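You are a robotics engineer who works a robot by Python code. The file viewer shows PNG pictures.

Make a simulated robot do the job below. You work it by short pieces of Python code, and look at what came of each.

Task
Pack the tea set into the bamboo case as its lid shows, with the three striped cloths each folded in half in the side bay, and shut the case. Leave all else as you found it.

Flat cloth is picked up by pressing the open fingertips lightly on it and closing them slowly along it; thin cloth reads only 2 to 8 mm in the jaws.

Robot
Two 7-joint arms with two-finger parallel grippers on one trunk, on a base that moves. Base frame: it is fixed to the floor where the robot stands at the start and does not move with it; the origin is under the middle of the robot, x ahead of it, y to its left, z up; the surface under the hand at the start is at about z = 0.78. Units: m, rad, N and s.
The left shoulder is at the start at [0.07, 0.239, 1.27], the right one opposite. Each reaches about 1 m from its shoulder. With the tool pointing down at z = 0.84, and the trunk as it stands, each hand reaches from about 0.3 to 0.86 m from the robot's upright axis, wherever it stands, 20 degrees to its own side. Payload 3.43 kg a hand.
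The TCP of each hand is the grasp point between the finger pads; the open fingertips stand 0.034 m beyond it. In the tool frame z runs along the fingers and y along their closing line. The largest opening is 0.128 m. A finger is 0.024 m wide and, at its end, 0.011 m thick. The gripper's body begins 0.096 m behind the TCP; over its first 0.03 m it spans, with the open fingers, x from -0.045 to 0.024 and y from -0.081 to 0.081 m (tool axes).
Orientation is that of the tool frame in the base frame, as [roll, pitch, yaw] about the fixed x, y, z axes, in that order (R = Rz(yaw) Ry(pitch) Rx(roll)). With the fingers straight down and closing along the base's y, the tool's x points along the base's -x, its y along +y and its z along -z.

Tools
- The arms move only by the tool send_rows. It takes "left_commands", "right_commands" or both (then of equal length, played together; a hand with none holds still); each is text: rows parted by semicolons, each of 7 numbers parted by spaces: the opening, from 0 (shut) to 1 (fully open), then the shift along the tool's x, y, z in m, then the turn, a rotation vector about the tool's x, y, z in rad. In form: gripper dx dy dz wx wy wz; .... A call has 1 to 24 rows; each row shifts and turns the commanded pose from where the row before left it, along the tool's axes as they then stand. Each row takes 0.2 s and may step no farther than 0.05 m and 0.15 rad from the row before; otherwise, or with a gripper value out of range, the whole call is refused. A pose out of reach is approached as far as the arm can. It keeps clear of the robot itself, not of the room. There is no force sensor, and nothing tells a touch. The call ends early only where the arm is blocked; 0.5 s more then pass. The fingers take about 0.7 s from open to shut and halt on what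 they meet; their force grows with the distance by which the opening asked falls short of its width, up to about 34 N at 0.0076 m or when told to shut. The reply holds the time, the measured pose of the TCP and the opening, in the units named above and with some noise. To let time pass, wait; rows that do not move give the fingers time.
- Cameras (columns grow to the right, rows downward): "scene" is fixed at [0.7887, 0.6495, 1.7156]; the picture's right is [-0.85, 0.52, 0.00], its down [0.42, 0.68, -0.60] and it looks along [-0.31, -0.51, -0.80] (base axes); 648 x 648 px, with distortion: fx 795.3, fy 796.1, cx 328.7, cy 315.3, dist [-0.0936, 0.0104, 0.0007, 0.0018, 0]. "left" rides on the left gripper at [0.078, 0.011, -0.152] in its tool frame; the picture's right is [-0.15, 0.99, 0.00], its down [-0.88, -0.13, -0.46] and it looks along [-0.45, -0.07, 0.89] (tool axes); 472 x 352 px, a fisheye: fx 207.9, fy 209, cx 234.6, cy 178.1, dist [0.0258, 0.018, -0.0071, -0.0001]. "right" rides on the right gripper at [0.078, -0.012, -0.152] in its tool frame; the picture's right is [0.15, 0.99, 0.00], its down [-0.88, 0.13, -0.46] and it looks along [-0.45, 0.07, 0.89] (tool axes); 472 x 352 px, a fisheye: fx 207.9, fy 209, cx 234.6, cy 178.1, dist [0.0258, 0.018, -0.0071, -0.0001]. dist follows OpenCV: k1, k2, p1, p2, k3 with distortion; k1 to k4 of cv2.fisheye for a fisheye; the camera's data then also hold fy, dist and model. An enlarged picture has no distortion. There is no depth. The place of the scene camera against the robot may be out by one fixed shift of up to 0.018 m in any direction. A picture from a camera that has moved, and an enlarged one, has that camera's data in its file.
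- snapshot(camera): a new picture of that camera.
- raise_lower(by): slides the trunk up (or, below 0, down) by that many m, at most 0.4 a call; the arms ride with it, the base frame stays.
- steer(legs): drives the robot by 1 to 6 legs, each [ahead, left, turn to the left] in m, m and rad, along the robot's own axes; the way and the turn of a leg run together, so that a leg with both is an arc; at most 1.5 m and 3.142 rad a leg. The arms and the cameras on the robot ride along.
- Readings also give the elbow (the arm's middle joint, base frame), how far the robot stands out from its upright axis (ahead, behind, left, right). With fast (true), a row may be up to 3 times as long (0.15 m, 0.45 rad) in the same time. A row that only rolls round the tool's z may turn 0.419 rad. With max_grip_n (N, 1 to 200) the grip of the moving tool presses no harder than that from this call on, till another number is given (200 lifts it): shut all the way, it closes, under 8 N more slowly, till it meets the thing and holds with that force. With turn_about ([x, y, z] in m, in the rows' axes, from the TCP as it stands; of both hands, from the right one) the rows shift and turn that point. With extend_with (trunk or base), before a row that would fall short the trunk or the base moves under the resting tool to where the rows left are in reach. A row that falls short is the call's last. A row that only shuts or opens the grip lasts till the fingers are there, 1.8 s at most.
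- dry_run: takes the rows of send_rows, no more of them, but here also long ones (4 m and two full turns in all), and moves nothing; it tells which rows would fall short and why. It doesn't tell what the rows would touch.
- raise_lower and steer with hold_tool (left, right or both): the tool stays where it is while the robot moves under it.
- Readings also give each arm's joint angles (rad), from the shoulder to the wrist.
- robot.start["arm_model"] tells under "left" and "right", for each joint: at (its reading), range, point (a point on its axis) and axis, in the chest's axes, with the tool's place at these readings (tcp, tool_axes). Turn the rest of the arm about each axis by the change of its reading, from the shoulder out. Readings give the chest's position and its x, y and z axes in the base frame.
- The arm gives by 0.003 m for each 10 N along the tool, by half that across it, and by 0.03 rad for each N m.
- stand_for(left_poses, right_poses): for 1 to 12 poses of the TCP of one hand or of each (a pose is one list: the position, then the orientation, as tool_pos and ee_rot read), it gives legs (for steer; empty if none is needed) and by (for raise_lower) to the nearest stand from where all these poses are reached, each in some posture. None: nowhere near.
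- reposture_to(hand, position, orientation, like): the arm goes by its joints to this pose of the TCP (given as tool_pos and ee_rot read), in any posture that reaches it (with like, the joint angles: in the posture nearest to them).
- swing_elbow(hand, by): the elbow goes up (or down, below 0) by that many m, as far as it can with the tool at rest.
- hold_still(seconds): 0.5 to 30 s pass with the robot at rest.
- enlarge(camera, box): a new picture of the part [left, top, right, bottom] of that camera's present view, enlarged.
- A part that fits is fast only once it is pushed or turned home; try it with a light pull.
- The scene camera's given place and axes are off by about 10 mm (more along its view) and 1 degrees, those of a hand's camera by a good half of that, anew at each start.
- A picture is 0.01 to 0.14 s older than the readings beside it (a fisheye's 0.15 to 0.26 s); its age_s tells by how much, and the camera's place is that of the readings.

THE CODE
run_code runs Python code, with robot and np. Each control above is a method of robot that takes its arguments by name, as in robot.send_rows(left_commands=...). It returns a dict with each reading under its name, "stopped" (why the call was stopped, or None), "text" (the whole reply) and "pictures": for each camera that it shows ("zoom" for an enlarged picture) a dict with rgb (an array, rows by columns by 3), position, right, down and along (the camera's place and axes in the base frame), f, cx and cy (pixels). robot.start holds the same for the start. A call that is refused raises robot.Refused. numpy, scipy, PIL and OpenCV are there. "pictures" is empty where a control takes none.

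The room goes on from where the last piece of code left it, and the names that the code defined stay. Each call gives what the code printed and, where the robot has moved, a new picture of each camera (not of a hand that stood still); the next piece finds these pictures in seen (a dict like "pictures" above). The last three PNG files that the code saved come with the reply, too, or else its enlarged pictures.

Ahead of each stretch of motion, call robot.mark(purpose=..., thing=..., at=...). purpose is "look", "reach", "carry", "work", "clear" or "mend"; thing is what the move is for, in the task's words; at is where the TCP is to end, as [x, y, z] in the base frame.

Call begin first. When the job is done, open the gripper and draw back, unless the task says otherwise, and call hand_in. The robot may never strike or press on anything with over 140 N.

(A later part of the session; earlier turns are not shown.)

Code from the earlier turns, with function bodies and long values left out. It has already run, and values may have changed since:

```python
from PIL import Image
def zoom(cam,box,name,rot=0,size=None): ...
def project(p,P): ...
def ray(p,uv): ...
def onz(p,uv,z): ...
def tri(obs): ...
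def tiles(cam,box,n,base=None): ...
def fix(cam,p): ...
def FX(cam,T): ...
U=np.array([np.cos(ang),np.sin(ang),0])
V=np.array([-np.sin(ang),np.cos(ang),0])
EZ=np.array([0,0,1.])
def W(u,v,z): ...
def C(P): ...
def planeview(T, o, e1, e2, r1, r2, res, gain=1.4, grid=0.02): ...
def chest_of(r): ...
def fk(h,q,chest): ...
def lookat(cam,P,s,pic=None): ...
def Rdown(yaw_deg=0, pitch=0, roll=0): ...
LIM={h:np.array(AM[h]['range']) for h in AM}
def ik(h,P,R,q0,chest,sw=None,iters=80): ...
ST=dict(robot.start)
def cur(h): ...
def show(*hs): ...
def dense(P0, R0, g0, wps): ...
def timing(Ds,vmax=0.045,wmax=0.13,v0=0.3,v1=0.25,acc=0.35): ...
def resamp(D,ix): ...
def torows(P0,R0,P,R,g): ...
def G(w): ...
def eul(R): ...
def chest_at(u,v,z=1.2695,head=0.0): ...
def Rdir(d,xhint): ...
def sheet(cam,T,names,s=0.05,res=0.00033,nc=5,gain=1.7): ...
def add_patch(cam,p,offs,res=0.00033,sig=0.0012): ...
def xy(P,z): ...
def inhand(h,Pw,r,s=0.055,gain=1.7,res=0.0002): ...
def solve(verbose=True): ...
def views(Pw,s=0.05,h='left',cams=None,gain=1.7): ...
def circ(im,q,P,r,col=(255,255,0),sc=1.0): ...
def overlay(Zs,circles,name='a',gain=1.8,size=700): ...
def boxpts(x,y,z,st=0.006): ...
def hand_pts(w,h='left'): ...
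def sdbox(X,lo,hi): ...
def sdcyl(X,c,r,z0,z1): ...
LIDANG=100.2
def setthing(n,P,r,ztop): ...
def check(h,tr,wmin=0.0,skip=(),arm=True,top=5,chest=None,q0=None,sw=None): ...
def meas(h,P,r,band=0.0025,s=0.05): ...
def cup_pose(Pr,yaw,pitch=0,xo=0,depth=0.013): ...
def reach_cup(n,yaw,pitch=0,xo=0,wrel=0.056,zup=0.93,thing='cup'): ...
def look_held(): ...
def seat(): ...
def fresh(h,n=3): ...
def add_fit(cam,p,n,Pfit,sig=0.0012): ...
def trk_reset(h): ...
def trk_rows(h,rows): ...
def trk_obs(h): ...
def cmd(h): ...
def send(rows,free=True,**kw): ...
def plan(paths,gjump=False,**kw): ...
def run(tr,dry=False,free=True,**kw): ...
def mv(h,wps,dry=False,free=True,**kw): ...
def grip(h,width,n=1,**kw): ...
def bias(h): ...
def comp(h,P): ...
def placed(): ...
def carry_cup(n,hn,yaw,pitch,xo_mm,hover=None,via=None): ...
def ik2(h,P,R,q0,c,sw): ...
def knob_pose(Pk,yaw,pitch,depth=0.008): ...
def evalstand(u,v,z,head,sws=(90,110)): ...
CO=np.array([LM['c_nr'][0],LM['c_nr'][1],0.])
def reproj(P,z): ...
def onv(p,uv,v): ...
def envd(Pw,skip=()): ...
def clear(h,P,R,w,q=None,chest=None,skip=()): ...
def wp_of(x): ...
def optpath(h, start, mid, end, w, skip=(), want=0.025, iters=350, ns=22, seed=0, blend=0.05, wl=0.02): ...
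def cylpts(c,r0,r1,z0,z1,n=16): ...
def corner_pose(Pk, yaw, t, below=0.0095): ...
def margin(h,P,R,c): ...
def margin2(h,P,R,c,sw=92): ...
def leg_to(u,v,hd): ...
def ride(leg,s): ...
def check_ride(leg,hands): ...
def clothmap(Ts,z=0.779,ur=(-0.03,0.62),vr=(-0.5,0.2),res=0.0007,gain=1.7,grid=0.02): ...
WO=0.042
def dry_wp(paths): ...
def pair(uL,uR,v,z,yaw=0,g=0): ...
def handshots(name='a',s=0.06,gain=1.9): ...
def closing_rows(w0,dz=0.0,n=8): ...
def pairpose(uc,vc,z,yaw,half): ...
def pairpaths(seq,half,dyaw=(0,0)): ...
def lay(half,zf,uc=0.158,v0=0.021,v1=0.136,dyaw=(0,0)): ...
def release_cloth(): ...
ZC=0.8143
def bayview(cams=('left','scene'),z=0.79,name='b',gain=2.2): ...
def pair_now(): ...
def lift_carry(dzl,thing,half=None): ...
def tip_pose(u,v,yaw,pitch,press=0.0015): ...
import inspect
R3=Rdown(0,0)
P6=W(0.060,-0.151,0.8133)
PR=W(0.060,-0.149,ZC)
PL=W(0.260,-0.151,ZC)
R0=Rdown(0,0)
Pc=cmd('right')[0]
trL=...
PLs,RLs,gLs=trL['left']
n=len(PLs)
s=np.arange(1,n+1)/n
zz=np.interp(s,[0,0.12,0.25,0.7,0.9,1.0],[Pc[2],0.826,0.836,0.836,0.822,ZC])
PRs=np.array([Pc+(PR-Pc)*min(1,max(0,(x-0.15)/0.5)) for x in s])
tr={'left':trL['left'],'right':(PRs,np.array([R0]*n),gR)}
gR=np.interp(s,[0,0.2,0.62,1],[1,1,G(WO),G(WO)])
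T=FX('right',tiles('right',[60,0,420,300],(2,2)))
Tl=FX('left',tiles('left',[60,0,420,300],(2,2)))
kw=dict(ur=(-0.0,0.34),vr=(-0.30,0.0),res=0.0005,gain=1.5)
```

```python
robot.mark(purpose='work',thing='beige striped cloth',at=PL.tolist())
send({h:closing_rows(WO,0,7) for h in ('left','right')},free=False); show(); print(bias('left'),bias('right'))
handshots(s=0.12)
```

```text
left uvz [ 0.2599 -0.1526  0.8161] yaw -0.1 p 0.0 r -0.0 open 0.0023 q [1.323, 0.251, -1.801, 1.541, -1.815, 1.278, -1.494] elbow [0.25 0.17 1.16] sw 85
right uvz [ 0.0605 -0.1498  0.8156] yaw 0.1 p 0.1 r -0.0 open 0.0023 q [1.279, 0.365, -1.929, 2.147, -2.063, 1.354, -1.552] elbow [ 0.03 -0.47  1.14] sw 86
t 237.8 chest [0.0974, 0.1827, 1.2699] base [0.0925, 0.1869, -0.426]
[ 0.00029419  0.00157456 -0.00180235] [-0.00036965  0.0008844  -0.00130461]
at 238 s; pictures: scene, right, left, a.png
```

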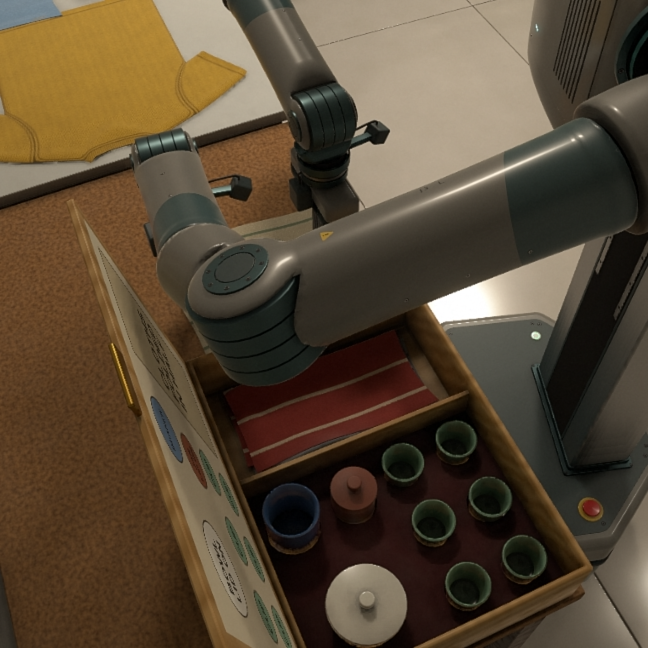

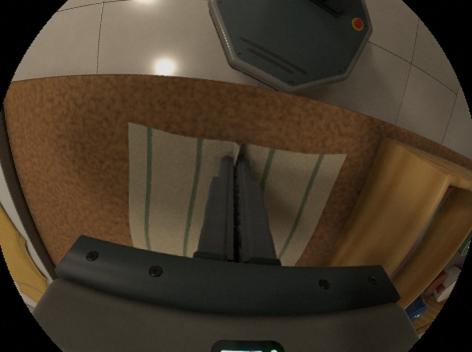

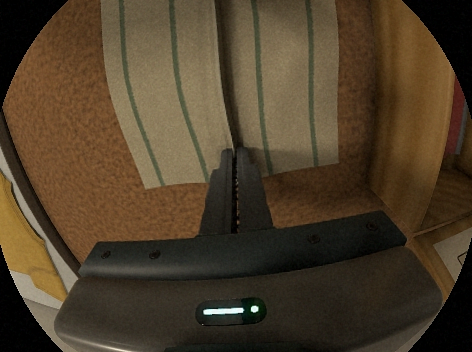

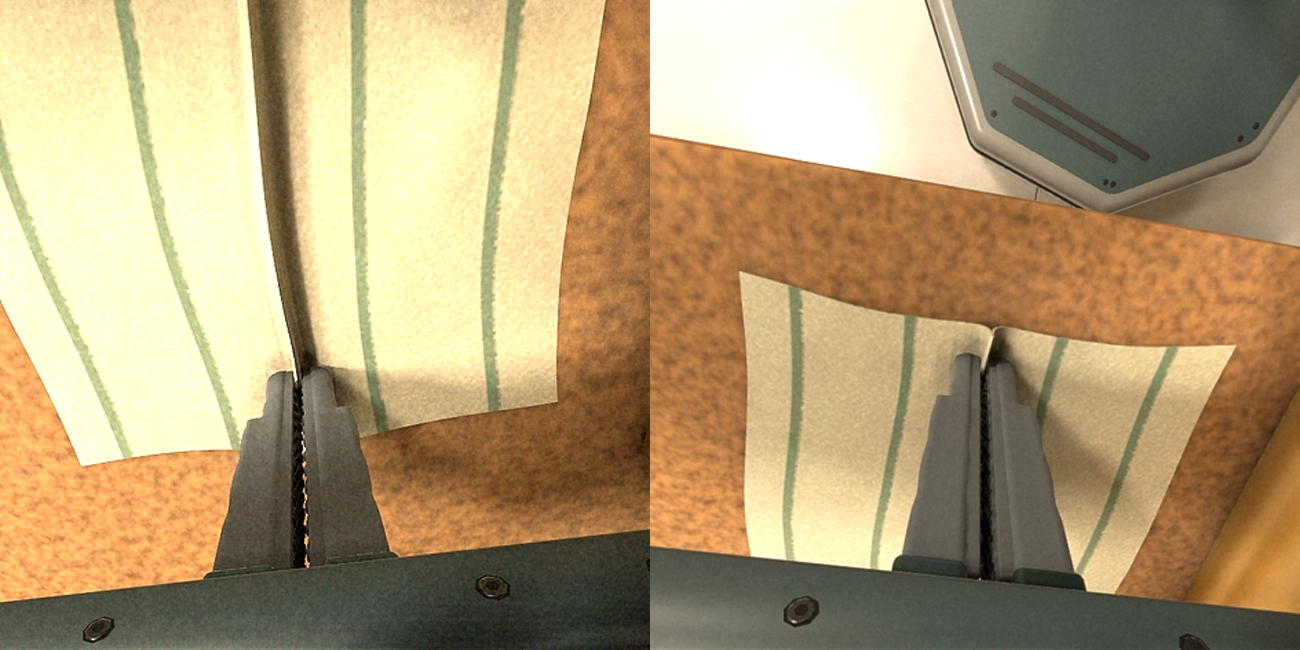

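```python
half=lift_carry(0,'beige striped cloth')
```

```text
[ 0.16000784 -0.14997908  0.81429652] -0.5725463075124091 0.09999639938468374
left 13 rows; ik err 0.000; upper-tab 47.1 mm @3; upper-lid 47.3 mm @2; fore-lid 53.8 mm @0
right 13 rows; ik err 0.000; body-right wall 75.0 mm @0; body-near wall 82.4 mm @0; tip-right wall 125.9 mm @9
dry 13 rows: every row is in reach
left uvz [0.2582 0.0239 1.0305] yaw -0.2 p 0.0 r 0.1 open 0.0023 q [1.641, 0.714, -1.667, 2.056, -1.552, 1.501, -1.51] elbow [0.24 0.36 1.29] sw 86
right uvz [0.0587 0.0238 1.0305] yaw -0.0 p -0.1 r -0.0 open 0.0023 q [1.6, -0.065, -1.6, 2.105, -1.567, 1.529, -1.269] elbow [ 0.12 -0.31  1.28] sw 88
t 240.9 chest [0.0985, 0.1848, 1.2704] base [0.0925, 0.1869, -0.428]
at 242 s; pictures: scene, right, left, a.png, b.png
```

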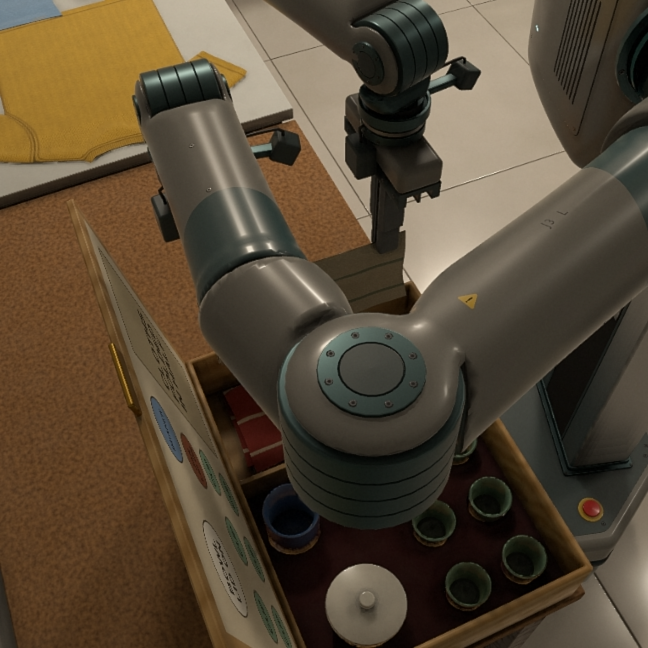

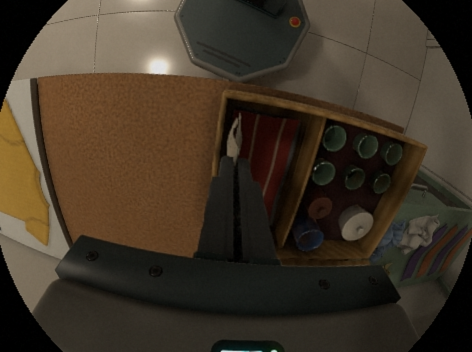

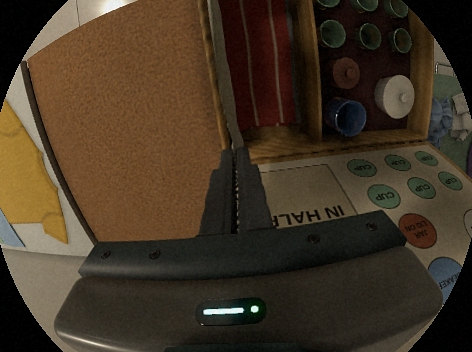

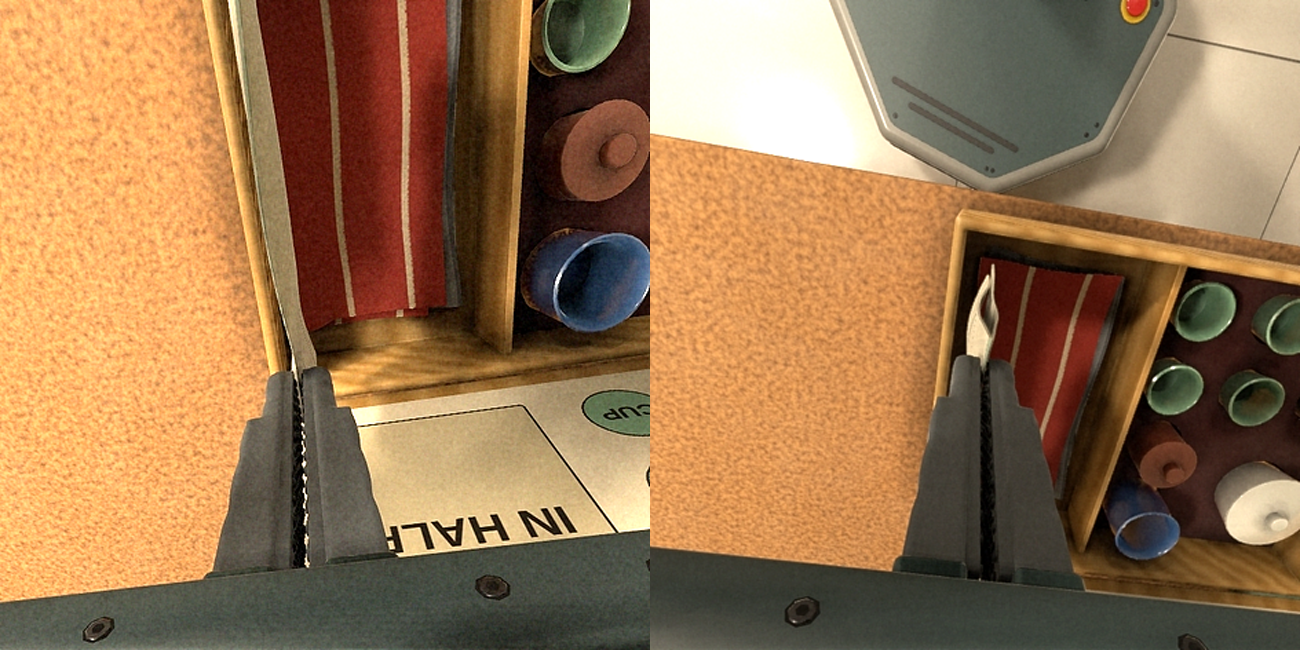

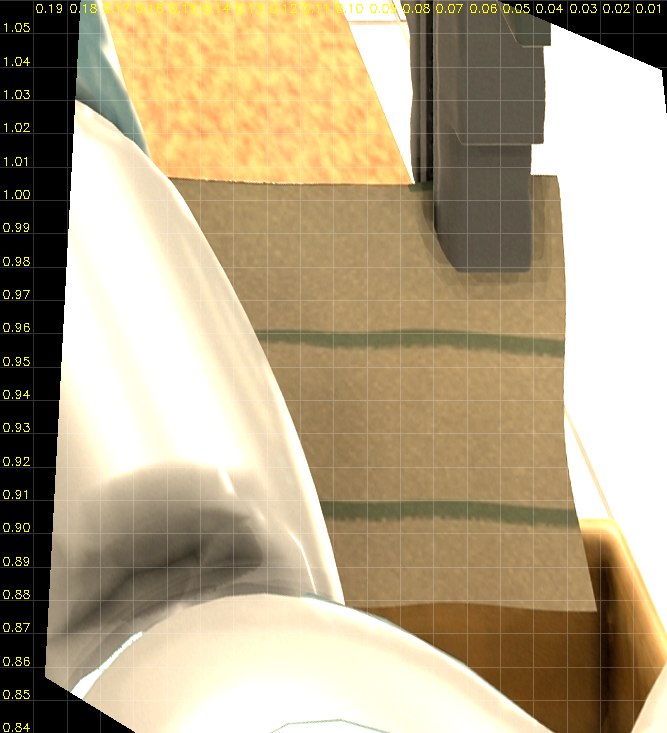

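```python
ims=[]
for cam in ('left','right'):
    T=[fix(cam,lookat(cam,W(u,0.024,0.88),0.07)) for u in ((0.05,0.15,0.25) if cam=='left' else (0.05,))]
    ims.append(planeview(T,xy(CO,0.875),U,V,(-0.01,0.325),(-0.03,0.08),0.0003,gain=2.2,grid=0.01))
Image.fromarray(np.hstack(ims)).save('b.png')
tr=lay(half,0.80)
for h in tr: check(h,tr,sw=86)
print(np.round([C(p) for p in tr['right'][0]],3))
```

```text
left 16 rows; ik err 0.000; finger-divider 12.0 mm @15; tip-divider 18.0 mm @15; body-lid 22.5 mm @15; tip-foam 23.3 mm @15; tip-table 30.0 mm @15
right 16 rows; ik err 0.000; finger-divider 12.0 mm @15; tip-divider 18.0 mm @15; tip-foam 23.3 mm @15; tip-table 30.0 mm @15; tip-near wall 38.0 mm @15
[[0.058 0.024 1.024]
 [0.058 0.023 1.011]
 [0.058 0.022 0.994]
 [0.058 0.022 0.977]
 [0.058 0.025 0.96 ]
 [0.058 0.035 0.946]
 [0.058 0.047 0.933]
 [0.058 0.058 0.92 ]
 [0.058 0.07  0.908]
 [0.058 0.082 0.895]
 [0.058 0.095 0.883]
 [0.058 0.107 0.871]
 [0.058 0.119 0.859]
 [0.058 0.127 0.85 ]
 [0.058 0.133 0.844]
 [0.058 0.136 0.841]]
at 242 s; pictures: b.png
```

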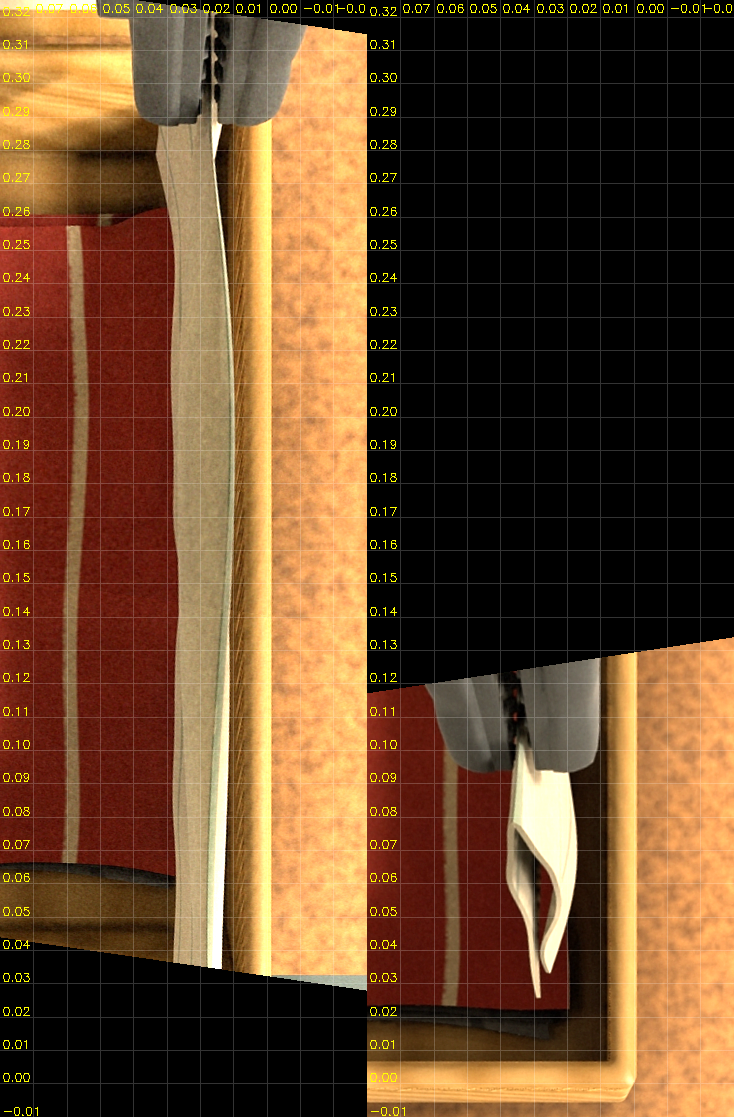

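```python
tr=lay(half,0.795,uc=0.158,v0=0.020,v1=0.136)
for h in tr: check(h,tr,sw=86)
if 'every' in run(tr,dry=True):
    robot.mark(purpose='carry',thing='beige striped cloth',at=tr['left'][0][-1].tolist())
    run(tr,free=False); show(); print(bias('left'),bias('right'))
    handshots(s=0.14); bayview(cams=('left','right'))
```

```text
left 16 rows; ik err 0.000; finger-divider 12.0 mm @15; tip-divider 18.0 mm @15; body-lid 21.6 mm @15; tip-foam 23.0 mm @15; tip-table 25.0 mm @15
right 16 rows; ik err 0.000; finger-divider 12.0 mm @15; tip-divider 18.0 mm @15; tip-foam 23.0 mm @15; tip-table 25.0 mm @15; tip-right wall 36.7 mm @6
dry 16 rows: every row is in reach
left uvz [0.2581 0.1354 0.8367] yaw -0.2 p 0.0 r 0.1 open 0.0023 q [1.335, 0.92, -1.834, 2.025, -1.918, 1.237, -1.665] elbow [0.19 0.44 1.2 ] sw 79
right uvz [0.0582 0.1355 0.8367] yaw 0.1 p -0.1 r 0.0 open 0.0023 q [1.285, -0.326, -1.908, 1.719, -1.887, 1.381, -1.314] elbow [ 0.11 -0.19  1.15] sw 90
t 245.7 chest [0.0983, 0.1859, 1.2703] base [0.0925, 0.1869, -0.428]
[-6.42112023e-05  6.08090254e-04 -7.14991436e-04] [-0.00010911  0.00054789 -0.00069483]
at 246 s; pictures: scene, right, left, a.png, b.png
```

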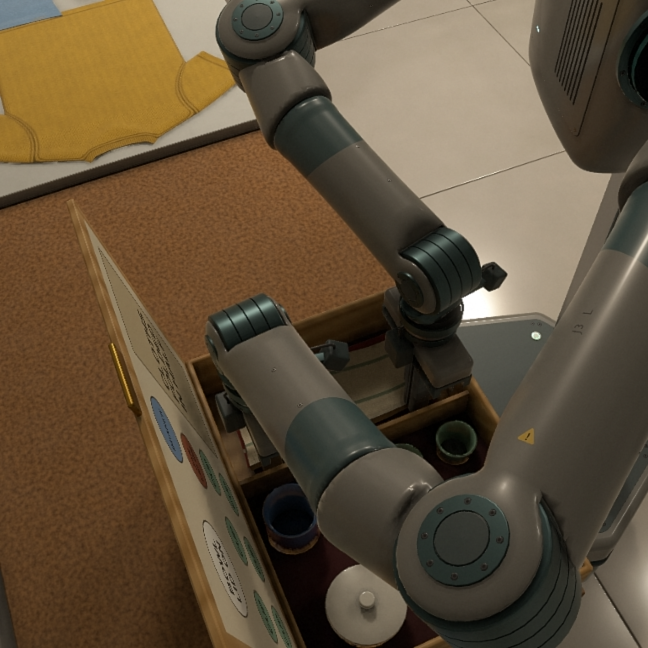

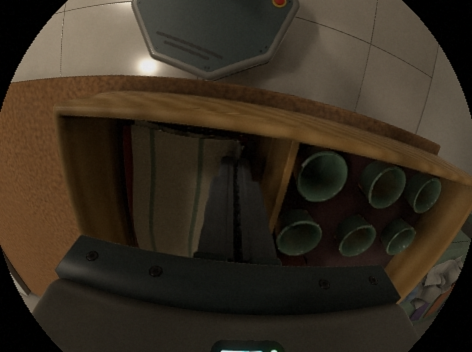

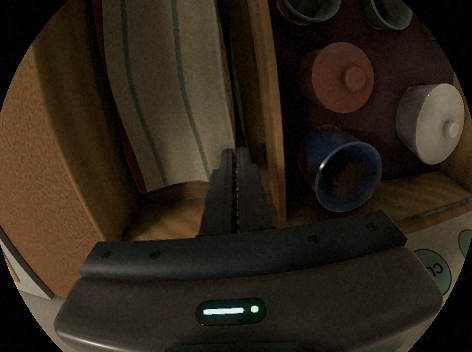

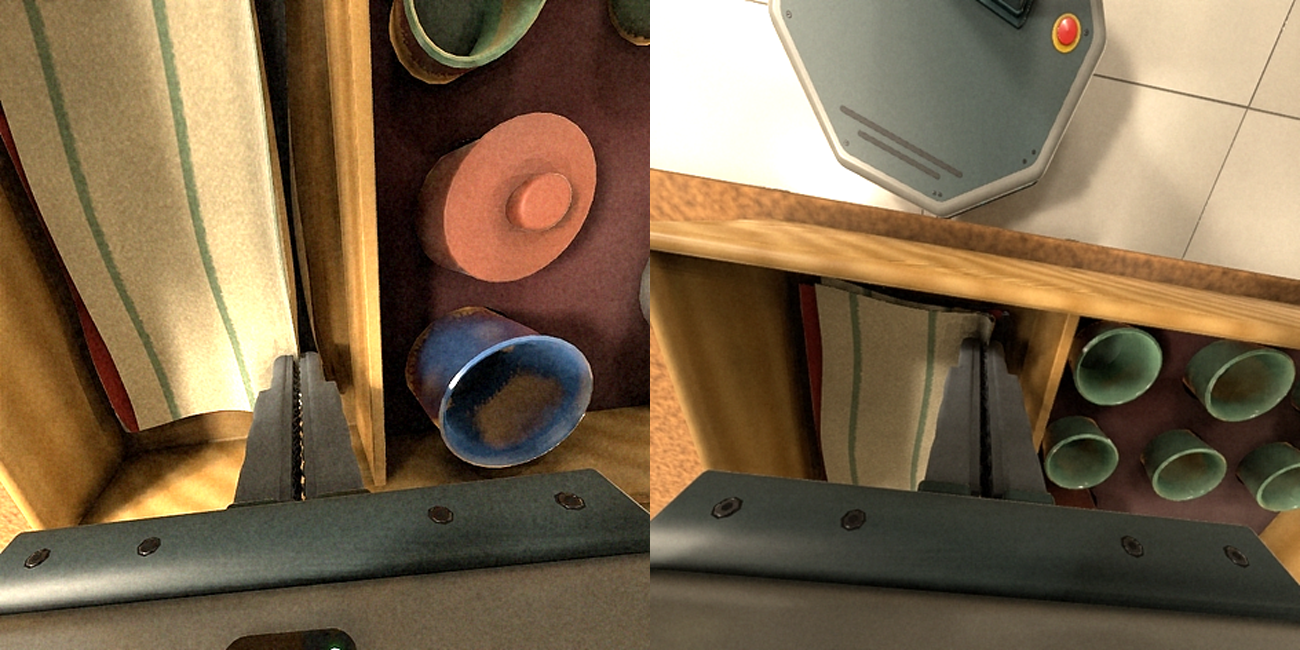

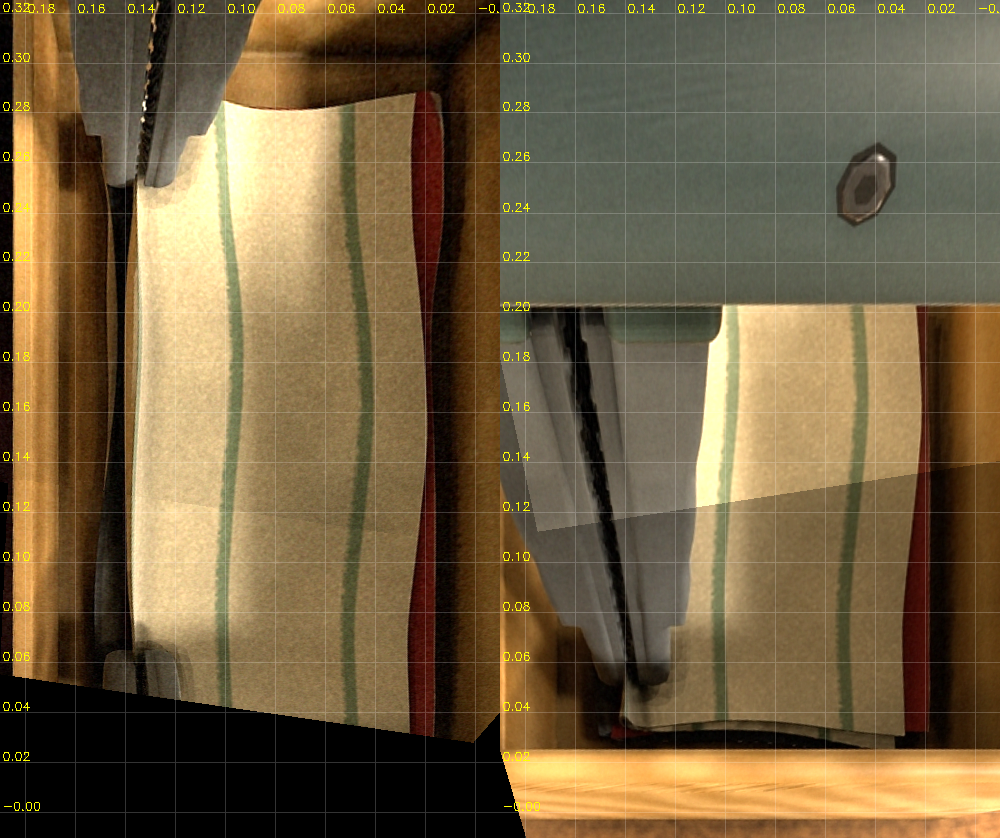

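```python
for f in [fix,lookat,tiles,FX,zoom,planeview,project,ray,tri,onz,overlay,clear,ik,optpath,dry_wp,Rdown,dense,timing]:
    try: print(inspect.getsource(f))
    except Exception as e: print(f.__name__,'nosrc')
print(LIDANG)
p=lookat('scene',W(0.376,0.21,1.19),0.06)
T=fix('scene',p)
print(type(T), C(np.array(T['position'])))
im=np.clip(p['rgb'].astype(float)*1.6,0,255).astype(np.uint8); Image.fromarray(im).save('b.png'); print(im.shape)
```

```text
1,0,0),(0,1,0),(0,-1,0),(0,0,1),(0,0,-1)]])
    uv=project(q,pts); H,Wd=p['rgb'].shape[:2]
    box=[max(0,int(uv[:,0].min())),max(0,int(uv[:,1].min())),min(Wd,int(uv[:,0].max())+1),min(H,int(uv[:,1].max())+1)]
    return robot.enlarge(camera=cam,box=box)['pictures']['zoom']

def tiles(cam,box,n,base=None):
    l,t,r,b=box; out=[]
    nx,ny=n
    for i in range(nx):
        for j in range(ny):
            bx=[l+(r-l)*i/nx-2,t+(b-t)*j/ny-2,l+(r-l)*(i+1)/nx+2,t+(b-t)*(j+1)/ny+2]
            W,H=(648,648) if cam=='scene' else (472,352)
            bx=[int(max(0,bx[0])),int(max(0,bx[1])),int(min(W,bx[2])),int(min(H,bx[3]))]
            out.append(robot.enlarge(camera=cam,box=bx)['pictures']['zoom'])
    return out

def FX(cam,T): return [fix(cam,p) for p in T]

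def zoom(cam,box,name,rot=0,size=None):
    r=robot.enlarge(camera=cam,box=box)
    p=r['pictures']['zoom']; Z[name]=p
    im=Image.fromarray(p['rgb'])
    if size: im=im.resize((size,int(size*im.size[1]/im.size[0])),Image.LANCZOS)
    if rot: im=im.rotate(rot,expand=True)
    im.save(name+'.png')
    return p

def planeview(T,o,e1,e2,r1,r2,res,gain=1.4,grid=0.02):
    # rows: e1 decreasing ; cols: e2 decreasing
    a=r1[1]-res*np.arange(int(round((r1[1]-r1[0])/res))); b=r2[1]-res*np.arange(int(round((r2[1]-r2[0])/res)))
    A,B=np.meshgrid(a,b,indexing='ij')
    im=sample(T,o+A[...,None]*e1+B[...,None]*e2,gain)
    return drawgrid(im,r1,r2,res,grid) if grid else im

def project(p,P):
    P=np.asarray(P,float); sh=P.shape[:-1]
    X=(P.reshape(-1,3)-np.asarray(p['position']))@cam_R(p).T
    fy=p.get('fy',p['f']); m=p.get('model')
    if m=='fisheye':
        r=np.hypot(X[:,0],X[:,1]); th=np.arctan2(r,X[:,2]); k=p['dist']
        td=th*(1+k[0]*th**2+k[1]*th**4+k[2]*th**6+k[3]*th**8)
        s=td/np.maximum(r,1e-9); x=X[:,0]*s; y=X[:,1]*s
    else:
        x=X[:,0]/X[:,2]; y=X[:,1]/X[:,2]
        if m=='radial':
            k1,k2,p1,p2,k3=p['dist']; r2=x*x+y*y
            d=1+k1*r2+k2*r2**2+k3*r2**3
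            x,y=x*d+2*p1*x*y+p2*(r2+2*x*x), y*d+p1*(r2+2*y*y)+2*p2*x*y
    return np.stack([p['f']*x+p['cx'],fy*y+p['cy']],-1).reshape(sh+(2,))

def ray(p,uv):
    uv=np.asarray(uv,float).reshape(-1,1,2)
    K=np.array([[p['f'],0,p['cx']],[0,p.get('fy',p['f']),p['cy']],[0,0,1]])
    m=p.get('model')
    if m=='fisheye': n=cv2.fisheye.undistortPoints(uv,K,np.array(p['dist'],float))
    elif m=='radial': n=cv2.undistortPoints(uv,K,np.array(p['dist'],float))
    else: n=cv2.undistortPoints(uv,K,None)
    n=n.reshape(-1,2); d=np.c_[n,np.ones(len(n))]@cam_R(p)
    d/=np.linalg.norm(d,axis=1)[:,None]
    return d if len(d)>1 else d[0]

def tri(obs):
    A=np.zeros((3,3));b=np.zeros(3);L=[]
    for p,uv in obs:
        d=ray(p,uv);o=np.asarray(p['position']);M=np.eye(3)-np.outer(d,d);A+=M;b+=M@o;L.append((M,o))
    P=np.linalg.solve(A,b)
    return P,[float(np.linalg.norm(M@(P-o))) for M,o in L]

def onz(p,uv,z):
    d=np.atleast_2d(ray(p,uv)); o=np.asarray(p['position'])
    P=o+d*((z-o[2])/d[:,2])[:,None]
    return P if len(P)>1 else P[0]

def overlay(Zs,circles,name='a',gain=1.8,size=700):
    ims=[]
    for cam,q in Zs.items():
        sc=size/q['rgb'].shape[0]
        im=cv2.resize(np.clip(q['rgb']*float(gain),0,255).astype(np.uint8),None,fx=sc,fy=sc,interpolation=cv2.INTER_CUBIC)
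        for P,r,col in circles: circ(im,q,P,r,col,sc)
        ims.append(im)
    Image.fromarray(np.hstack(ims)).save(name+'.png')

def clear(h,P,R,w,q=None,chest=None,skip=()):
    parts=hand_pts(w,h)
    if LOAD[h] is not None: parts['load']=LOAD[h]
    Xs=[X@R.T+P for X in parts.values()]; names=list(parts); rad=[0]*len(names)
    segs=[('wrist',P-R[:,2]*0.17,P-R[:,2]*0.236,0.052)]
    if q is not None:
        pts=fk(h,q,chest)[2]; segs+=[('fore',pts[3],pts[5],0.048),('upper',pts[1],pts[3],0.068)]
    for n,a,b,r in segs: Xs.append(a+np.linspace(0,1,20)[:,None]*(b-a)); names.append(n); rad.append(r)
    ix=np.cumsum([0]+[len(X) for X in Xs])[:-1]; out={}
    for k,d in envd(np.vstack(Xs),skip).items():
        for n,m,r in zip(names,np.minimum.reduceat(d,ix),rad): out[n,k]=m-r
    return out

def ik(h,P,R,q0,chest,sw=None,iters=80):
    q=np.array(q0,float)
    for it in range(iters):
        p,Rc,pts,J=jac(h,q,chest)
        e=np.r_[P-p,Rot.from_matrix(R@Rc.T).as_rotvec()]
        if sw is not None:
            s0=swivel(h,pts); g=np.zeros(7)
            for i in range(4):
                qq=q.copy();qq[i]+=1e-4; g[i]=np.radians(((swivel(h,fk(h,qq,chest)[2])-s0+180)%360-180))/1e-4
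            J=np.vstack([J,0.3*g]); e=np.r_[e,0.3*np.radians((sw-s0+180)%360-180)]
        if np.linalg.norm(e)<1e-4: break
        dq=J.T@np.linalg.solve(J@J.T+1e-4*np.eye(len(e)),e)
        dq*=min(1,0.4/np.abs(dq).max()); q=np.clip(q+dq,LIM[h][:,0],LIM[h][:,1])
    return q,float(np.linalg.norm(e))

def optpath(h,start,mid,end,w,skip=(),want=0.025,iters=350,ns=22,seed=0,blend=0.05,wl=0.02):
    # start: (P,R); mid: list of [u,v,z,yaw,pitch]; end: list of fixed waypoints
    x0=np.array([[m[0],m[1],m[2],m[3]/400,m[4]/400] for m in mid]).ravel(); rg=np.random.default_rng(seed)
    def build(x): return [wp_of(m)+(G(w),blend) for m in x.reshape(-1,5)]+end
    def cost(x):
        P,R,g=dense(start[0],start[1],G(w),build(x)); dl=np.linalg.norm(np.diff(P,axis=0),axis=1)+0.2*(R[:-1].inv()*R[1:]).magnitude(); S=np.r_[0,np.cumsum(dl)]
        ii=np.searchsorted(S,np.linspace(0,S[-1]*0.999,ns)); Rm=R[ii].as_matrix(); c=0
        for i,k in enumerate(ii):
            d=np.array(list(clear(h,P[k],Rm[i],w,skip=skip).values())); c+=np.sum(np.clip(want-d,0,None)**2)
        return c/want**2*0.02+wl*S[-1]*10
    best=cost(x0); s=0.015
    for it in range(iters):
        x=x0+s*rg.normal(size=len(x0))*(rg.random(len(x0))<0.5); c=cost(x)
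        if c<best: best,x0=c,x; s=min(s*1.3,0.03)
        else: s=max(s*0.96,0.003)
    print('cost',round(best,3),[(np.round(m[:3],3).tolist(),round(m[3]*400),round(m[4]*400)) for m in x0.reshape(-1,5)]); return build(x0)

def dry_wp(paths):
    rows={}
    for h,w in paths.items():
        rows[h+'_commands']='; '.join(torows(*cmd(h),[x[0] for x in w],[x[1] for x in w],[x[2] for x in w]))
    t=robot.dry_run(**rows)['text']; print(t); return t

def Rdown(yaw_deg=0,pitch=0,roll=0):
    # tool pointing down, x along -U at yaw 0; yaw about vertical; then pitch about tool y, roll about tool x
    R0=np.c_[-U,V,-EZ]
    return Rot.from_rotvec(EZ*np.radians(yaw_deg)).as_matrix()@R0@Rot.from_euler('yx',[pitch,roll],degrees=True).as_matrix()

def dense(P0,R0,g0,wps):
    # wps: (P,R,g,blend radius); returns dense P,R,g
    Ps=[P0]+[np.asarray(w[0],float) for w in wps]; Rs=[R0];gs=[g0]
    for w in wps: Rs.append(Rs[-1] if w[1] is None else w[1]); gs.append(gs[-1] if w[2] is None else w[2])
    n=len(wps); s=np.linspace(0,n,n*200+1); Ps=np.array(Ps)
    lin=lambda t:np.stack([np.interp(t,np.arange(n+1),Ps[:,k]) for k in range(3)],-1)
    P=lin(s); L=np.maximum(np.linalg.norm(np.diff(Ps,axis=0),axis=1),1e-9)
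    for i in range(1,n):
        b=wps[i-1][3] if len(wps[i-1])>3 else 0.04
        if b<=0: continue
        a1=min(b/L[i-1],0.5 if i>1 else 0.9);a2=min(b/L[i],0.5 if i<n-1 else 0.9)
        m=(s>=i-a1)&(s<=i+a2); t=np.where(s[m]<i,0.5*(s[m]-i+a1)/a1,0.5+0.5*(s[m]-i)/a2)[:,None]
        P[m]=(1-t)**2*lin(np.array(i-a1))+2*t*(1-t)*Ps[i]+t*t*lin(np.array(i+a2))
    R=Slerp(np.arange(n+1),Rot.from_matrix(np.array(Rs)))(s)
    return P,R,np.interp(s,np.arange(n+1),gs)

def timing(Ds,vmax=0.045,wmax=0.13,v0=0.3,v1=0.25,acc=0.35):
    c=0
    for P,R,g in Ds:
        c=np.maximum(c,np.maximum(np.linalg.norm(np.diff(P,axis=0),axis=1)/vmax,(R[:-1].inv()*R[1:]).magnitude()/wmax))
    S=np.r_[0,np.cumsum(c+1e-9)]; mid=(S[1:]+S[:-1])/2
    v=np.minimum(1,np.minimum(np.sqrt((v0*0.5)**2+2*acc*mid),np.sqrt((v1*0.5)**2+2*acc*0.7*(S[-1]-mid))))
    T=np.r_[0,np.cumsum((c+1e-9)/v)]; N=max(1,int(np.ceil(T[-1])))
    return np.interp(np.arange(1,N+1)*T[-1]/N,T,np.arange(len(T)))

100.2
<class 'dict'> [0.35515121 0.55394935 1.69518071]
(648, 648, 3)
at 246 s; pictures: b.png
```

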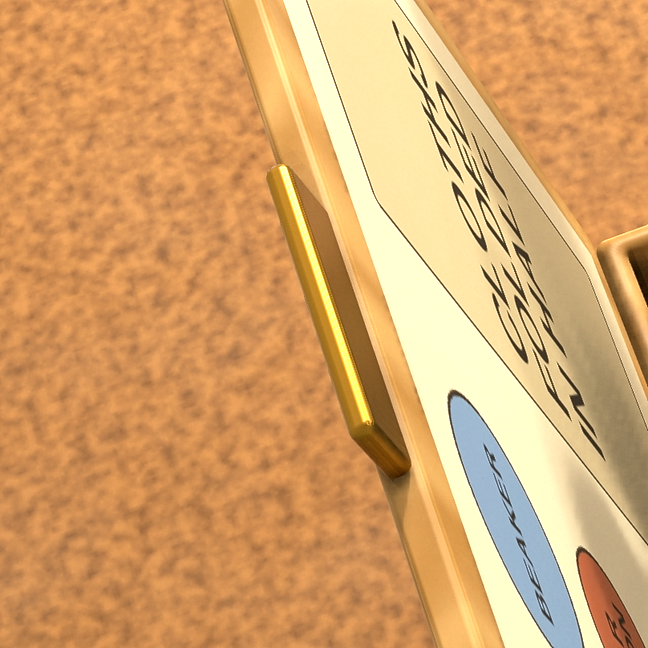

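```python
def LP(r,v,n,ang=None):
    a=np.radians(LIDANG if ang is None else ang)
    # r along the lid from the hinge, n outward (up when shut)
    return W(0.316-r*np.cos(a)+n*np.sin(a),v,0.869+r*np.sin(a)+n*np.cos(a))
from scipy.optimize import least_squares
obs=[('r1','lo','n1',(267,168)),('r1','lo','n0',(288,164)),('r1','hi','n1',(350,432)),('r1','hi','n0',(373,425)),('r0','hi','n1',(392,478)),('r0','hi','n0',(412,469)),('r0','lo','n0',(330,213))]
def res(x):
    d=dict(r0=x[0],r1=x[1],lo=0.2105-x[2],hi=0.2105+x[2],n0=x[3],n1=x[4])
    return np.concatenate([project(T,LP(d[a],d[b],d[c]))-uv for a,b,c,uv in obs])
o=least_squares(res,[0.316,0.336,0.035,0.002,0.008]); print(o.x.round(4),res(o.x).round(1))
Ts=FX('scene',tiles('scene',[40,170,320,648],(2,3)))
a=np.radians(LIDANG); er=(-np.cos(a)*U+np.sin(a)*EZ)
im=planeview(Ts,LP(0,0,0),er,V,(-0.02,0.36),(-0.02,0.44),0.0005,gain=1.5,grid=0.02); Image.fromarray(im).save('b.png')
print(LIM)
```

```text
[0.3147 0.3336 0.0289 0.0006 0.0044] [-0.8  3.7 -1.7 -1.6  1.7  0.8 -0.1 -2.3  1.3  0.3  1.9 -0.5 -2.5 -0.4]
{'left': array([[-1.15192,  2.96706],
       [-0.40143,  2.56563],
       [-2.56563,  2.56563],
       [ 0.03491,  2.51327],
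       [-2.86234,  2.86234],
       [-2.00713,  2.00713],
       [-3.00197,  3.00197]]), 'right': array([[-1.15192,  2.96706],
       [-0.40143,  2.56563],
       [-2.56563,  2.56563],
       [ 0.03491,  2.51327],
       [-2.86234,  2.86234],
       [-2.00713,  2.00713],
       [-3.00197,  3.00197]])}
at 246 s; pictures: b.png
```

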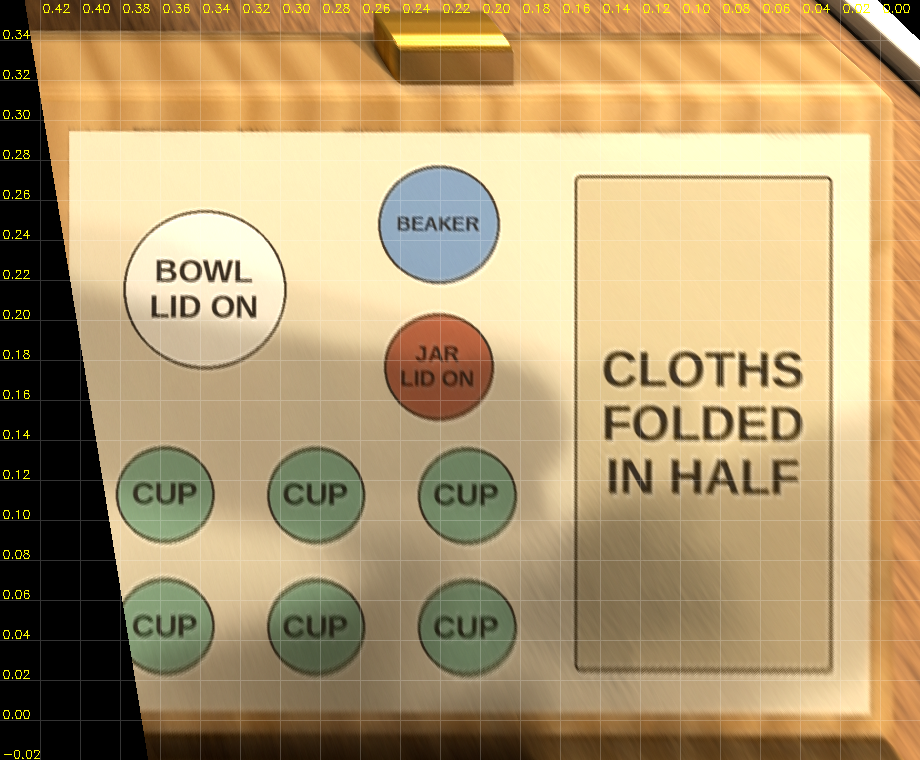

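```python
print({k:(v if not isinstance(v,(dict,)) else '...') for k,v in ST.items() if k not in ('pictures','text')})
print(robot.start['text'][:1500])
RT=0.3295; NT=0.0025; TIPIN=0.009
def tabpose(ang,p,v=0.2105,rt=None,nt=None,yaw=0):
    R=Rdown(0,p); piv=LP(RT if rt is None else rt,v,NT if nt is None else nt,ang)
    return piv-R[:,2]*(0.034-TIPIN),R
def evalarc(h,p0,p1,dz,sw=None,q0=None):
    c=chest_of(ST); c=(c[0]+dz*EZ,)+tuple(c[1:])
    q=np.array(q0 if q0 is not None else ST[h+'_joint angles']); out=[]
    for ang in np.linspace(100.2,0,9):
        p=p1+(p0-p1)*ang/100.2; P,R=tabpose(ang,p); q,e=ik(h,P,R,q,c,sw=sw); pts=fk(h,q,c)[2]
        print('  ang %.0f p %.0f err %.3f'%(ang,p,e),np.round(q,2),'elbow',C(pts[3]).round(2),'wrist',C(pts[5]).round(2),'margin %.2f'%min((q-LIM[h][:,0]).min(),(LIM[h][:,1]-q).min()))
print(chest_of(ST))
print('right'); evalarc('right',-30,-45,0,sw=80)
print('left +0.2'); evalarc('left',-5,-35,0.2,sw=70)
```

```text
{'stopped': None, 'time': 245.7, 'left_tool_pos': [0.6623, 0.2394, 0.8367], 'left_ee_rot': [-3.14, 0.0, 3.009], 'left_opening': 0.0023, 'left_joint angles': [1.335, 0.92, -1.834, 2.025, -1.918, 1.237, -1.665], 'left_elbow': [0.638, 0.554, 1.196], 'right_tool_pos': [0.464, 0.2652, 0.8367], 'right_ee_rot': [3.142, 0.002, 3.014], 'right_opening': 0.0023, 'right_joint angles': [1.285, -0.326, -1.908, 1.719, -1.887, 1.381, -1.314], 'right_elbow': [0.47, -0.065, 1.148], 'trunk travel left (down, up)': [-0.75, 0.19], 'robot x, y, heading': [0.0925, 0.1869, -0.428], 'stands out': [0.55, 0.3, 0.64, 0.31], 'chest position': [0.0983, 0.1859, 1.2703], 'chest axes': [[0.911, -0.4124, -0.0036], [0.4123, 0.911, -0.0024], [0.0042, 0.0007, 1.0]], 'arm_model': '...', "right joints allow a turn about the tool's z of": [3.84, -1.745], "left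 joints allow a turn about the tool's z of": [1.396, -4.887]}
time: 0.0
left_tool_pos: [0.5134, 0.5353, 1.1368]
left_ee_rot: [-3.14, -0.002, 3.142]
left_opening: 0.1279
left_joint angles: [1.695, -0.168, 1.431, 1.777, 1.421, 1.702, 1.513]
left_elbow: [0.494, 0.2, 1.327]
right_tool_pos: [0.6017, 0.0357, 1.2073]
right_ee_rot: [-3.14, -0.002, 3.141]
right_opening: 0.1279
right_joint angles: [1.703, 0.14, -1.274, 1.454, -1.477, 1.897, -1.792]
right_elbow: [0.494, -0.268, 1.336]
trunk travel left (down, up): [-0.75, 0.19]
robot x, y, heading: [-0.0032, 0.0011, 0.0]
stands out: [0.65, 0.3, 0.62, 0.34]
chest position: [0.0061, 0.0011, 1.2695]
chest axes: [[1.0, 0.0, -0.0048], [0.0, 1.0, -0.0008], [0.0048, 0.0008, 1.0]]
(array([0.0983, 0.1859, 1.2703]), array([[ 9.11013619e-01,  4.12354524e-01,  4.23473942e-03],
       [-4.12360825e-01,  9.11020339e-01,  7.01069087e-04],
       [-3.56884474e-03, -2.38492413e-03,  9.99990788e-01]]))
right
  ang 100 p -30 err 0.192 [ 1.87 -0.4  -1.48  0.92 -1.81  1.47 -1.94] elbow [ 0.1  -0.16  1.39] wrist [0.29 0.12 1.44] margin 0.00
  ang 88 p -32 err 0.105 [ 1.89 -0.4  -1.45  1.23 -1.85  1.56 -1.71] elbow [ 0.1  -0.16  1.39] wrist [0.2  0.17 1.43] margin 0.00
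  ang 75 p -34 err 0.079 [ 1.89 -0.4  -1.43  1.49 -1.88  1.65 -1.49] elbow [ 0.1  -0.16  1.39] wrist [0.11 0.18 1.42] margin 0.00
  ang 63 p -36 err 0.105 [ 1.86 -0.4  -1.43  1.7  -1.91  1.74 -1.27] elbow [ 0.1  -0.16  1.38] wrist [0.05 0.18 1.39] margin 0.00
  ang 50 p -38 err 0.172 [ 1.81 -0.4  -1.48  1.87 -1.95  1.82 -1.06] elbow [ 0.11 -0.16  1.36] wrist [0.   0.16 1.35] margin 0.00
  ang 38 p -39 err 0.265 [ 1.73 -0.4  -1.59  2.   -2.01  1.89 -0.86] elbow [ 0.11 -0.16  1.33] wrist [-0.02  0.15  1.29] margin 0.00
  ang 25 p -41 err 0.367 [ 1.62 -0.4  -1.76  2.07 -2.08  1.94 -0.67] elbow [ 0.12 -0.16  1.28] wrist [-0.04  0.13  1.21] margin 0.00
  ang 13 p -43 err 0.461 [ 1.48 -0.4  -1.98  2.08 -2.17  1.96 -0.53] elbow [ 0.12 -0.16  1.22] wrist [-0.06  0.11  1.12] margin 0.00
  ang 0 p -45 err 0.536 [ 1.33 -0.4  -2.23  2.02 -2.25  1.95 -0.43] elbow [ 0.1  -0.16  1.16] wrist [-0.08  0.09  1.02] margin 0.00
left +0.2
  ang 100 p -5 err 0.000 [ 1.98  0.99 -2.19  1.85 -1.51  1.21 -2.05] elbow [0.17 0.48 1.55] wrist [0.35 0.21 1.45] margin 0.37
  ang 88 p -9 err 0.000 [ 2.1   1.06 -2.3   2.15 -1.65  1.19 -1.81] elbow [0.14 0.51 1.57] wrist [0.27 0.21 1.46] margin 0.27
  ang 75 p -12 err 0.000 [ 2.13  1.12 -2.36  2.42 -1.85  1.21 -1.55] elbow [0.13 0.52 1.56] wrist [0.18 0.21 1.44] margin 0.09
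  ang 63 p -16 err 0.157 [ 1.99  1.16 -2.34  2.51 -2.12  1.32 -1.29] elbow [0.13 0.53 1.53] wrist [0.14 0.22 1.41] margin 0.00
  ang 50 p -20 err 0.368 [ 1.58  1.21 -2.18  2.51 -2.47  1.56 -1.12] elbow [0.12 0.54 1.45] wrist [0.11 0.23 1.33] margin 0.00
  ang 38 p -24 err 0.426 [ 0.93  1.15 -1.94  2.51 -2.86  1.82 -1.1 ] elbow [0.1  0.53 1.34] wrist [0.03 0.22 1.22] margin 0.00
  ang 25 p -28 err 0.526 [ 0.71  0.98 -2.07  2.51 -2.86  1.96 -1.  ] elbow [0.09 0.5  1.26] wrist [-0.07  0.21  1.17] margin 0.00
  ang 13 p -31 err 0.564 [ 0.78  0.75 -2.44  2.51 -2.86  2.01 -0.72] elbow [0.12 0.42 1.22] wrist [-0.13  0.21  1.16] margin 0.00
  ang 0 p -35 err 0.492 [ 1.03  0.06 -2.57  2.41 -2.86  1.94  0.23] elbow [0.18 0.12 1.23] wrist [-0.15  0.07  1.16] margin 0.00
at 246 s; pictures: none, as the robot has not moved
```

```python
HINGE=(0.314,0.869)
def LP(r,v,n,ang=None):
    a=np.radians(LIDANG if ang is None else ang)
    return W(HINGE[0]-r*np.cos(a)+n*np.sin(a),v,HINGE[1]+r*np.sin(a)+n*np.cos(a))
def lidaxes(ang):
    a=np.radians(ang); return -np.cos(a)*U+np.sin(a)*EZ, np.sin(a)*U+np.cos(a)*EZ
def pinchpose(ang,phi,rc=0.3165,vc=0.2105,nt=0.0045,back=0.0):
    er,en=lidaxes(ang); f=np.radians(phi)
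    z=-np.cos(f)*er-np.sin(f)*V; x=np.sin(f)*er-np.cos(f)*V; y=np.cross(z,x); R=np.c_[x,y,z]
    corner=LP(rc,vc,nt,ang)          # inner corner of the fingertip
    return corner+0.012*x-(0.034+back)*z,R
def evalarc(phi,dz,sw,verbose=False,du=0):
    c=chest_of(ST); c=(c[0]+dz*EZ+du*U,c[1]); h='left'
    q=np.array(ST['left_joint angles']); P,R=pinchpose(100.2,phi)
    q,e=ik(h,P,Rdown(45),q,c,sw=sw); m=9; em=0
    for ang in np.linspace(100.2,0,11):
        P,R=pinchpose(ang,phi); q,e=ik(h,P,R,q,c,sw=sw); pts=fk(h,q,c)[2]; mm=min((q-LIM[h][:,0]).min(),(LIM[h][:,1]-q).min()); m=min(m,mm); em=max(em,e)
        if verbose: print('  ang %.0f err %.3f'%(ang,e),np.round(q,2),'elbow',C(pts[3]).round(2),'wrist',C(pts[5]).round(2),'margin %.2f'%mm)
    return round(m,2),round(em,3)
for phi in (35,45,55,62):
    print(phi,[(dz,sw,evalarc(phi,dz,sw)) for dz in (0.12,0.18) for sw in (40,60,80)])
evalarc(55,0.18,60,True)
```

```text
35 [(0.12, 40, (np.float64(0.0), 1.483)), (0.12, 60, (np.float64(0.0), 0.947)), (0.12, 80, (np.float64(0.0), 0.599)), (0.18, 40, (np.float64(0.0), 1.545)), (0.18, 60, (np.float64(0.0), 1.042)), (0.18, 80, (np.float64(0.0), 0.597))]
45 [(0.12, 40, (np.float64(0.0), 1.698)), (0.12, 60, (np.float64(0.0), 1.281)), (0.12, 80, (np.float64(0.0), 0.565)), (0.18, 40, (np.float64(0.0), 1.881)), (0.18, 60, (np.float64(0.0), 1.115)), (0.18, 80, (np.float64(0.0), 0.538))]
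55 [(0.12, 40, (np.float64(0.0), 1.714)), (0.12, 60, (np.float64(0.0), 1.108)), (0.12, 80, (np.float64(0.0), 0.481)), (0.18, 40, (np.float64(0.0), 1.71)), (0.18, 60, (np.float64(0.0), 1.068)), (0.18, 80, (np.float64(0.0), 0.555))]
62 [(0.12, 40, (np.float64(0.0), 1.695)), (0.12, 60, (np.float64(0.0), 1.091)), (0.12, 80, (np.float64(0.0), 0.507)), (0.18, 40, (np.float64(0.0), 1.631)), (0.18, 60, (np.float64(0.0), 1.074)), (0.18, 80, (np.float64(0.0), 0.932))]
  ang 100 err 0.000 [ 1.96  1.16 -2.47  1.48 -0.2   1.02 -1.63] elbow [0.12 0.53 1.5 ] wrist [0.4  0.42 1.34] margin 0.10
  ang 90 err 1.068 [ 2.97  1.42 -2.57  2.18 -0.36  0.73 -1.78] elbow [-0.    0.61  1.52] wrist [0.2  0.35 1.61] margin 0.00
  ang 80 err 1.041 [ 2.97  1.51 -2.57  2.37 -0.6   0.48 -1.69] elbow [-0.01  0.62  1.49] wrist [0.15 0.33 1.58] margin 0.00
  ang 70 err 0.000 [ 0.36  1.77 -0.95  2.24 -0.36  0.36 -2.09] elbow [-0.04  0.63  1.51] wrist [0.15 0.42 1.32] margin 0.27
  ang 60 err 0.000 [ 1.14  1.81 -1.83  2.38 -0.49  0.22 -2.29] elbow [-0.1   0.64  1.47] wrist [0.08 0.42 1.29] margin 0.14
  ang 50 err 0.000 [ 1.65  1.96 -2.46  2.43 -0.64  0.18 -2.51] elbow [-0.18  0.65  1.41] wrist [0.01 0.42 1.24] margin 0.09
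  ang 40 err 0.210 [ 1.84  2.18 -2.57  2.4  -0.65  0.24 -2.88] elbow [-0.27  0.63  1.36] wrist [-0.02  0.44  1.22] margin 0.00
  ang 30 err 0.232 [ 1.93  2.42 -2.57  2.28 -0.55  0.43 -3.  ] elbow [-0.34  0.59  1.32] wrist [-0.05  0.48  1.19] margin 0.00
  ang 20 err 0.418 [ 2.01  2.57 -2.57  2.1  -0.48  0.67 -3.  ] elbow [-0.38  0.55  1.28] wrist [-0.08  0.52  1.13] margin 0.00
  ang 10 err 0.597 [ 2.1   2.57 -2.57  1.92 -0.39  0.86 -3.  ] elbow [-0.37  0.54  1.25] wrist [-0.06  0.56  1.1 ] margin 0.00
  ang 0 err 0.775 [ 2.21  2.57 -2.57  1.71 -0.32  1.07 -3.  ] elbow [-0.34  0.53  1.22] wrist [-0.05  0.6   1.06] margin 0.00
at 246 s; pictures: none, as the robot has not moved
```

```python
def dryarc(phi,dz,du=0.0,dv=0.0,n=12,pr=True):
    off=-dz*EZ-du*U-dv*V
    P0,R0=cmd('left'); Pp,Rp=pinchpose(100.2,phi,back=0.05)
    wp=[(W(0.24,0.2,1.2)+off*np.array([1,1,1]),Rdown(45),0.3),(Pp+off,Rp,0.3)]
    for ang in np.linspace(100.2,0,n):
        P,R=pinchpose(ang,phi); wp.append((P+off,R,0))
    rows=torows(P0,R0,[x[0] for x in wp],[x[1] for x in wp],[x[2] for x in wp])
    rr=torows(*cmd('right'),[W(0.05,-0.25,0.87)]*len(wp),[Rdown(0)]*len(wp),[0.3]*len(wp))
    t=robot.dry_run(left_commands='; '.join(rows),right_commands='; '.join(rr))['text']
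    if pr: print(phi,dz,du,dv,':',t[:330])
    return t
for phi in (30,45,60):
    for dz in (0.0,0.18):
        dryarc(phi,dz)
```

```text
30 0.0 0.0 0.0 : left hand would fall short: row 7, 8, 9, 10, 11, 12, 13, 14 (row 7: joint 4 at its end (1 is at the shoulder); short by 0.022 m and 0.07 rad; another posture of the arm reaches the last pose; with extend_with the robot looks for a place from which the rows are in reach)
30 0.18 0.0 0.0 : left hand would fall short: row 7, 8, 9, 10, 11, 12, 13, 14 (row 7: joint 4 at its end (1 is at the shoulder); short by 0.033 m and 0.105 rad; another posture of the arm reaches the last pose; with extend_with the robot looks for a place from which the rows are in reach)
45 0.0 0.0 0.0 : left hand would fall short: row 8, 9, 10, 11, 12, 13, 14 (row 8: joint 4 at its end (1 is at the shoulder); short by 0.054 m and 0.157 rad; another posture of the arm reaches the last pose; with extend_with the robot looks for a place from which the rows are in reach)
45 0.18 0.0 0.0 : left hand would fall short: row 8, 9, 10, 11, 12, 13, 14 (row 8: joint 4 at its end (1 is at the shoulder); short by 0.028 m and 0.087 rad; another posture of the arm reaches the last pose; with extend_with the robot looks for a place from which the rows are in reach)
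60 0.0 0.0 0.0 : left hand would fall short: row 8, 9, 10, 11, 12, 13, 14 (row 8: joint 4 at its end (1 is at the shoulder); short by 0.005 m and 0.017 rad; another posture of the arm reaches the last pose; with extend_with the robot looks for a place from which the rows are in reach)
60 0.18 0.0 0.0 : left hand would fall short: row 13, 14 (row 13: the arm would meet the robot's body; short by 0.051 m and 0.157 rad; another posture of the arm reaches the last pose; with extend_with the robot looks for a place from which the rows are in reach)
at 246 s; pictures: scene
```

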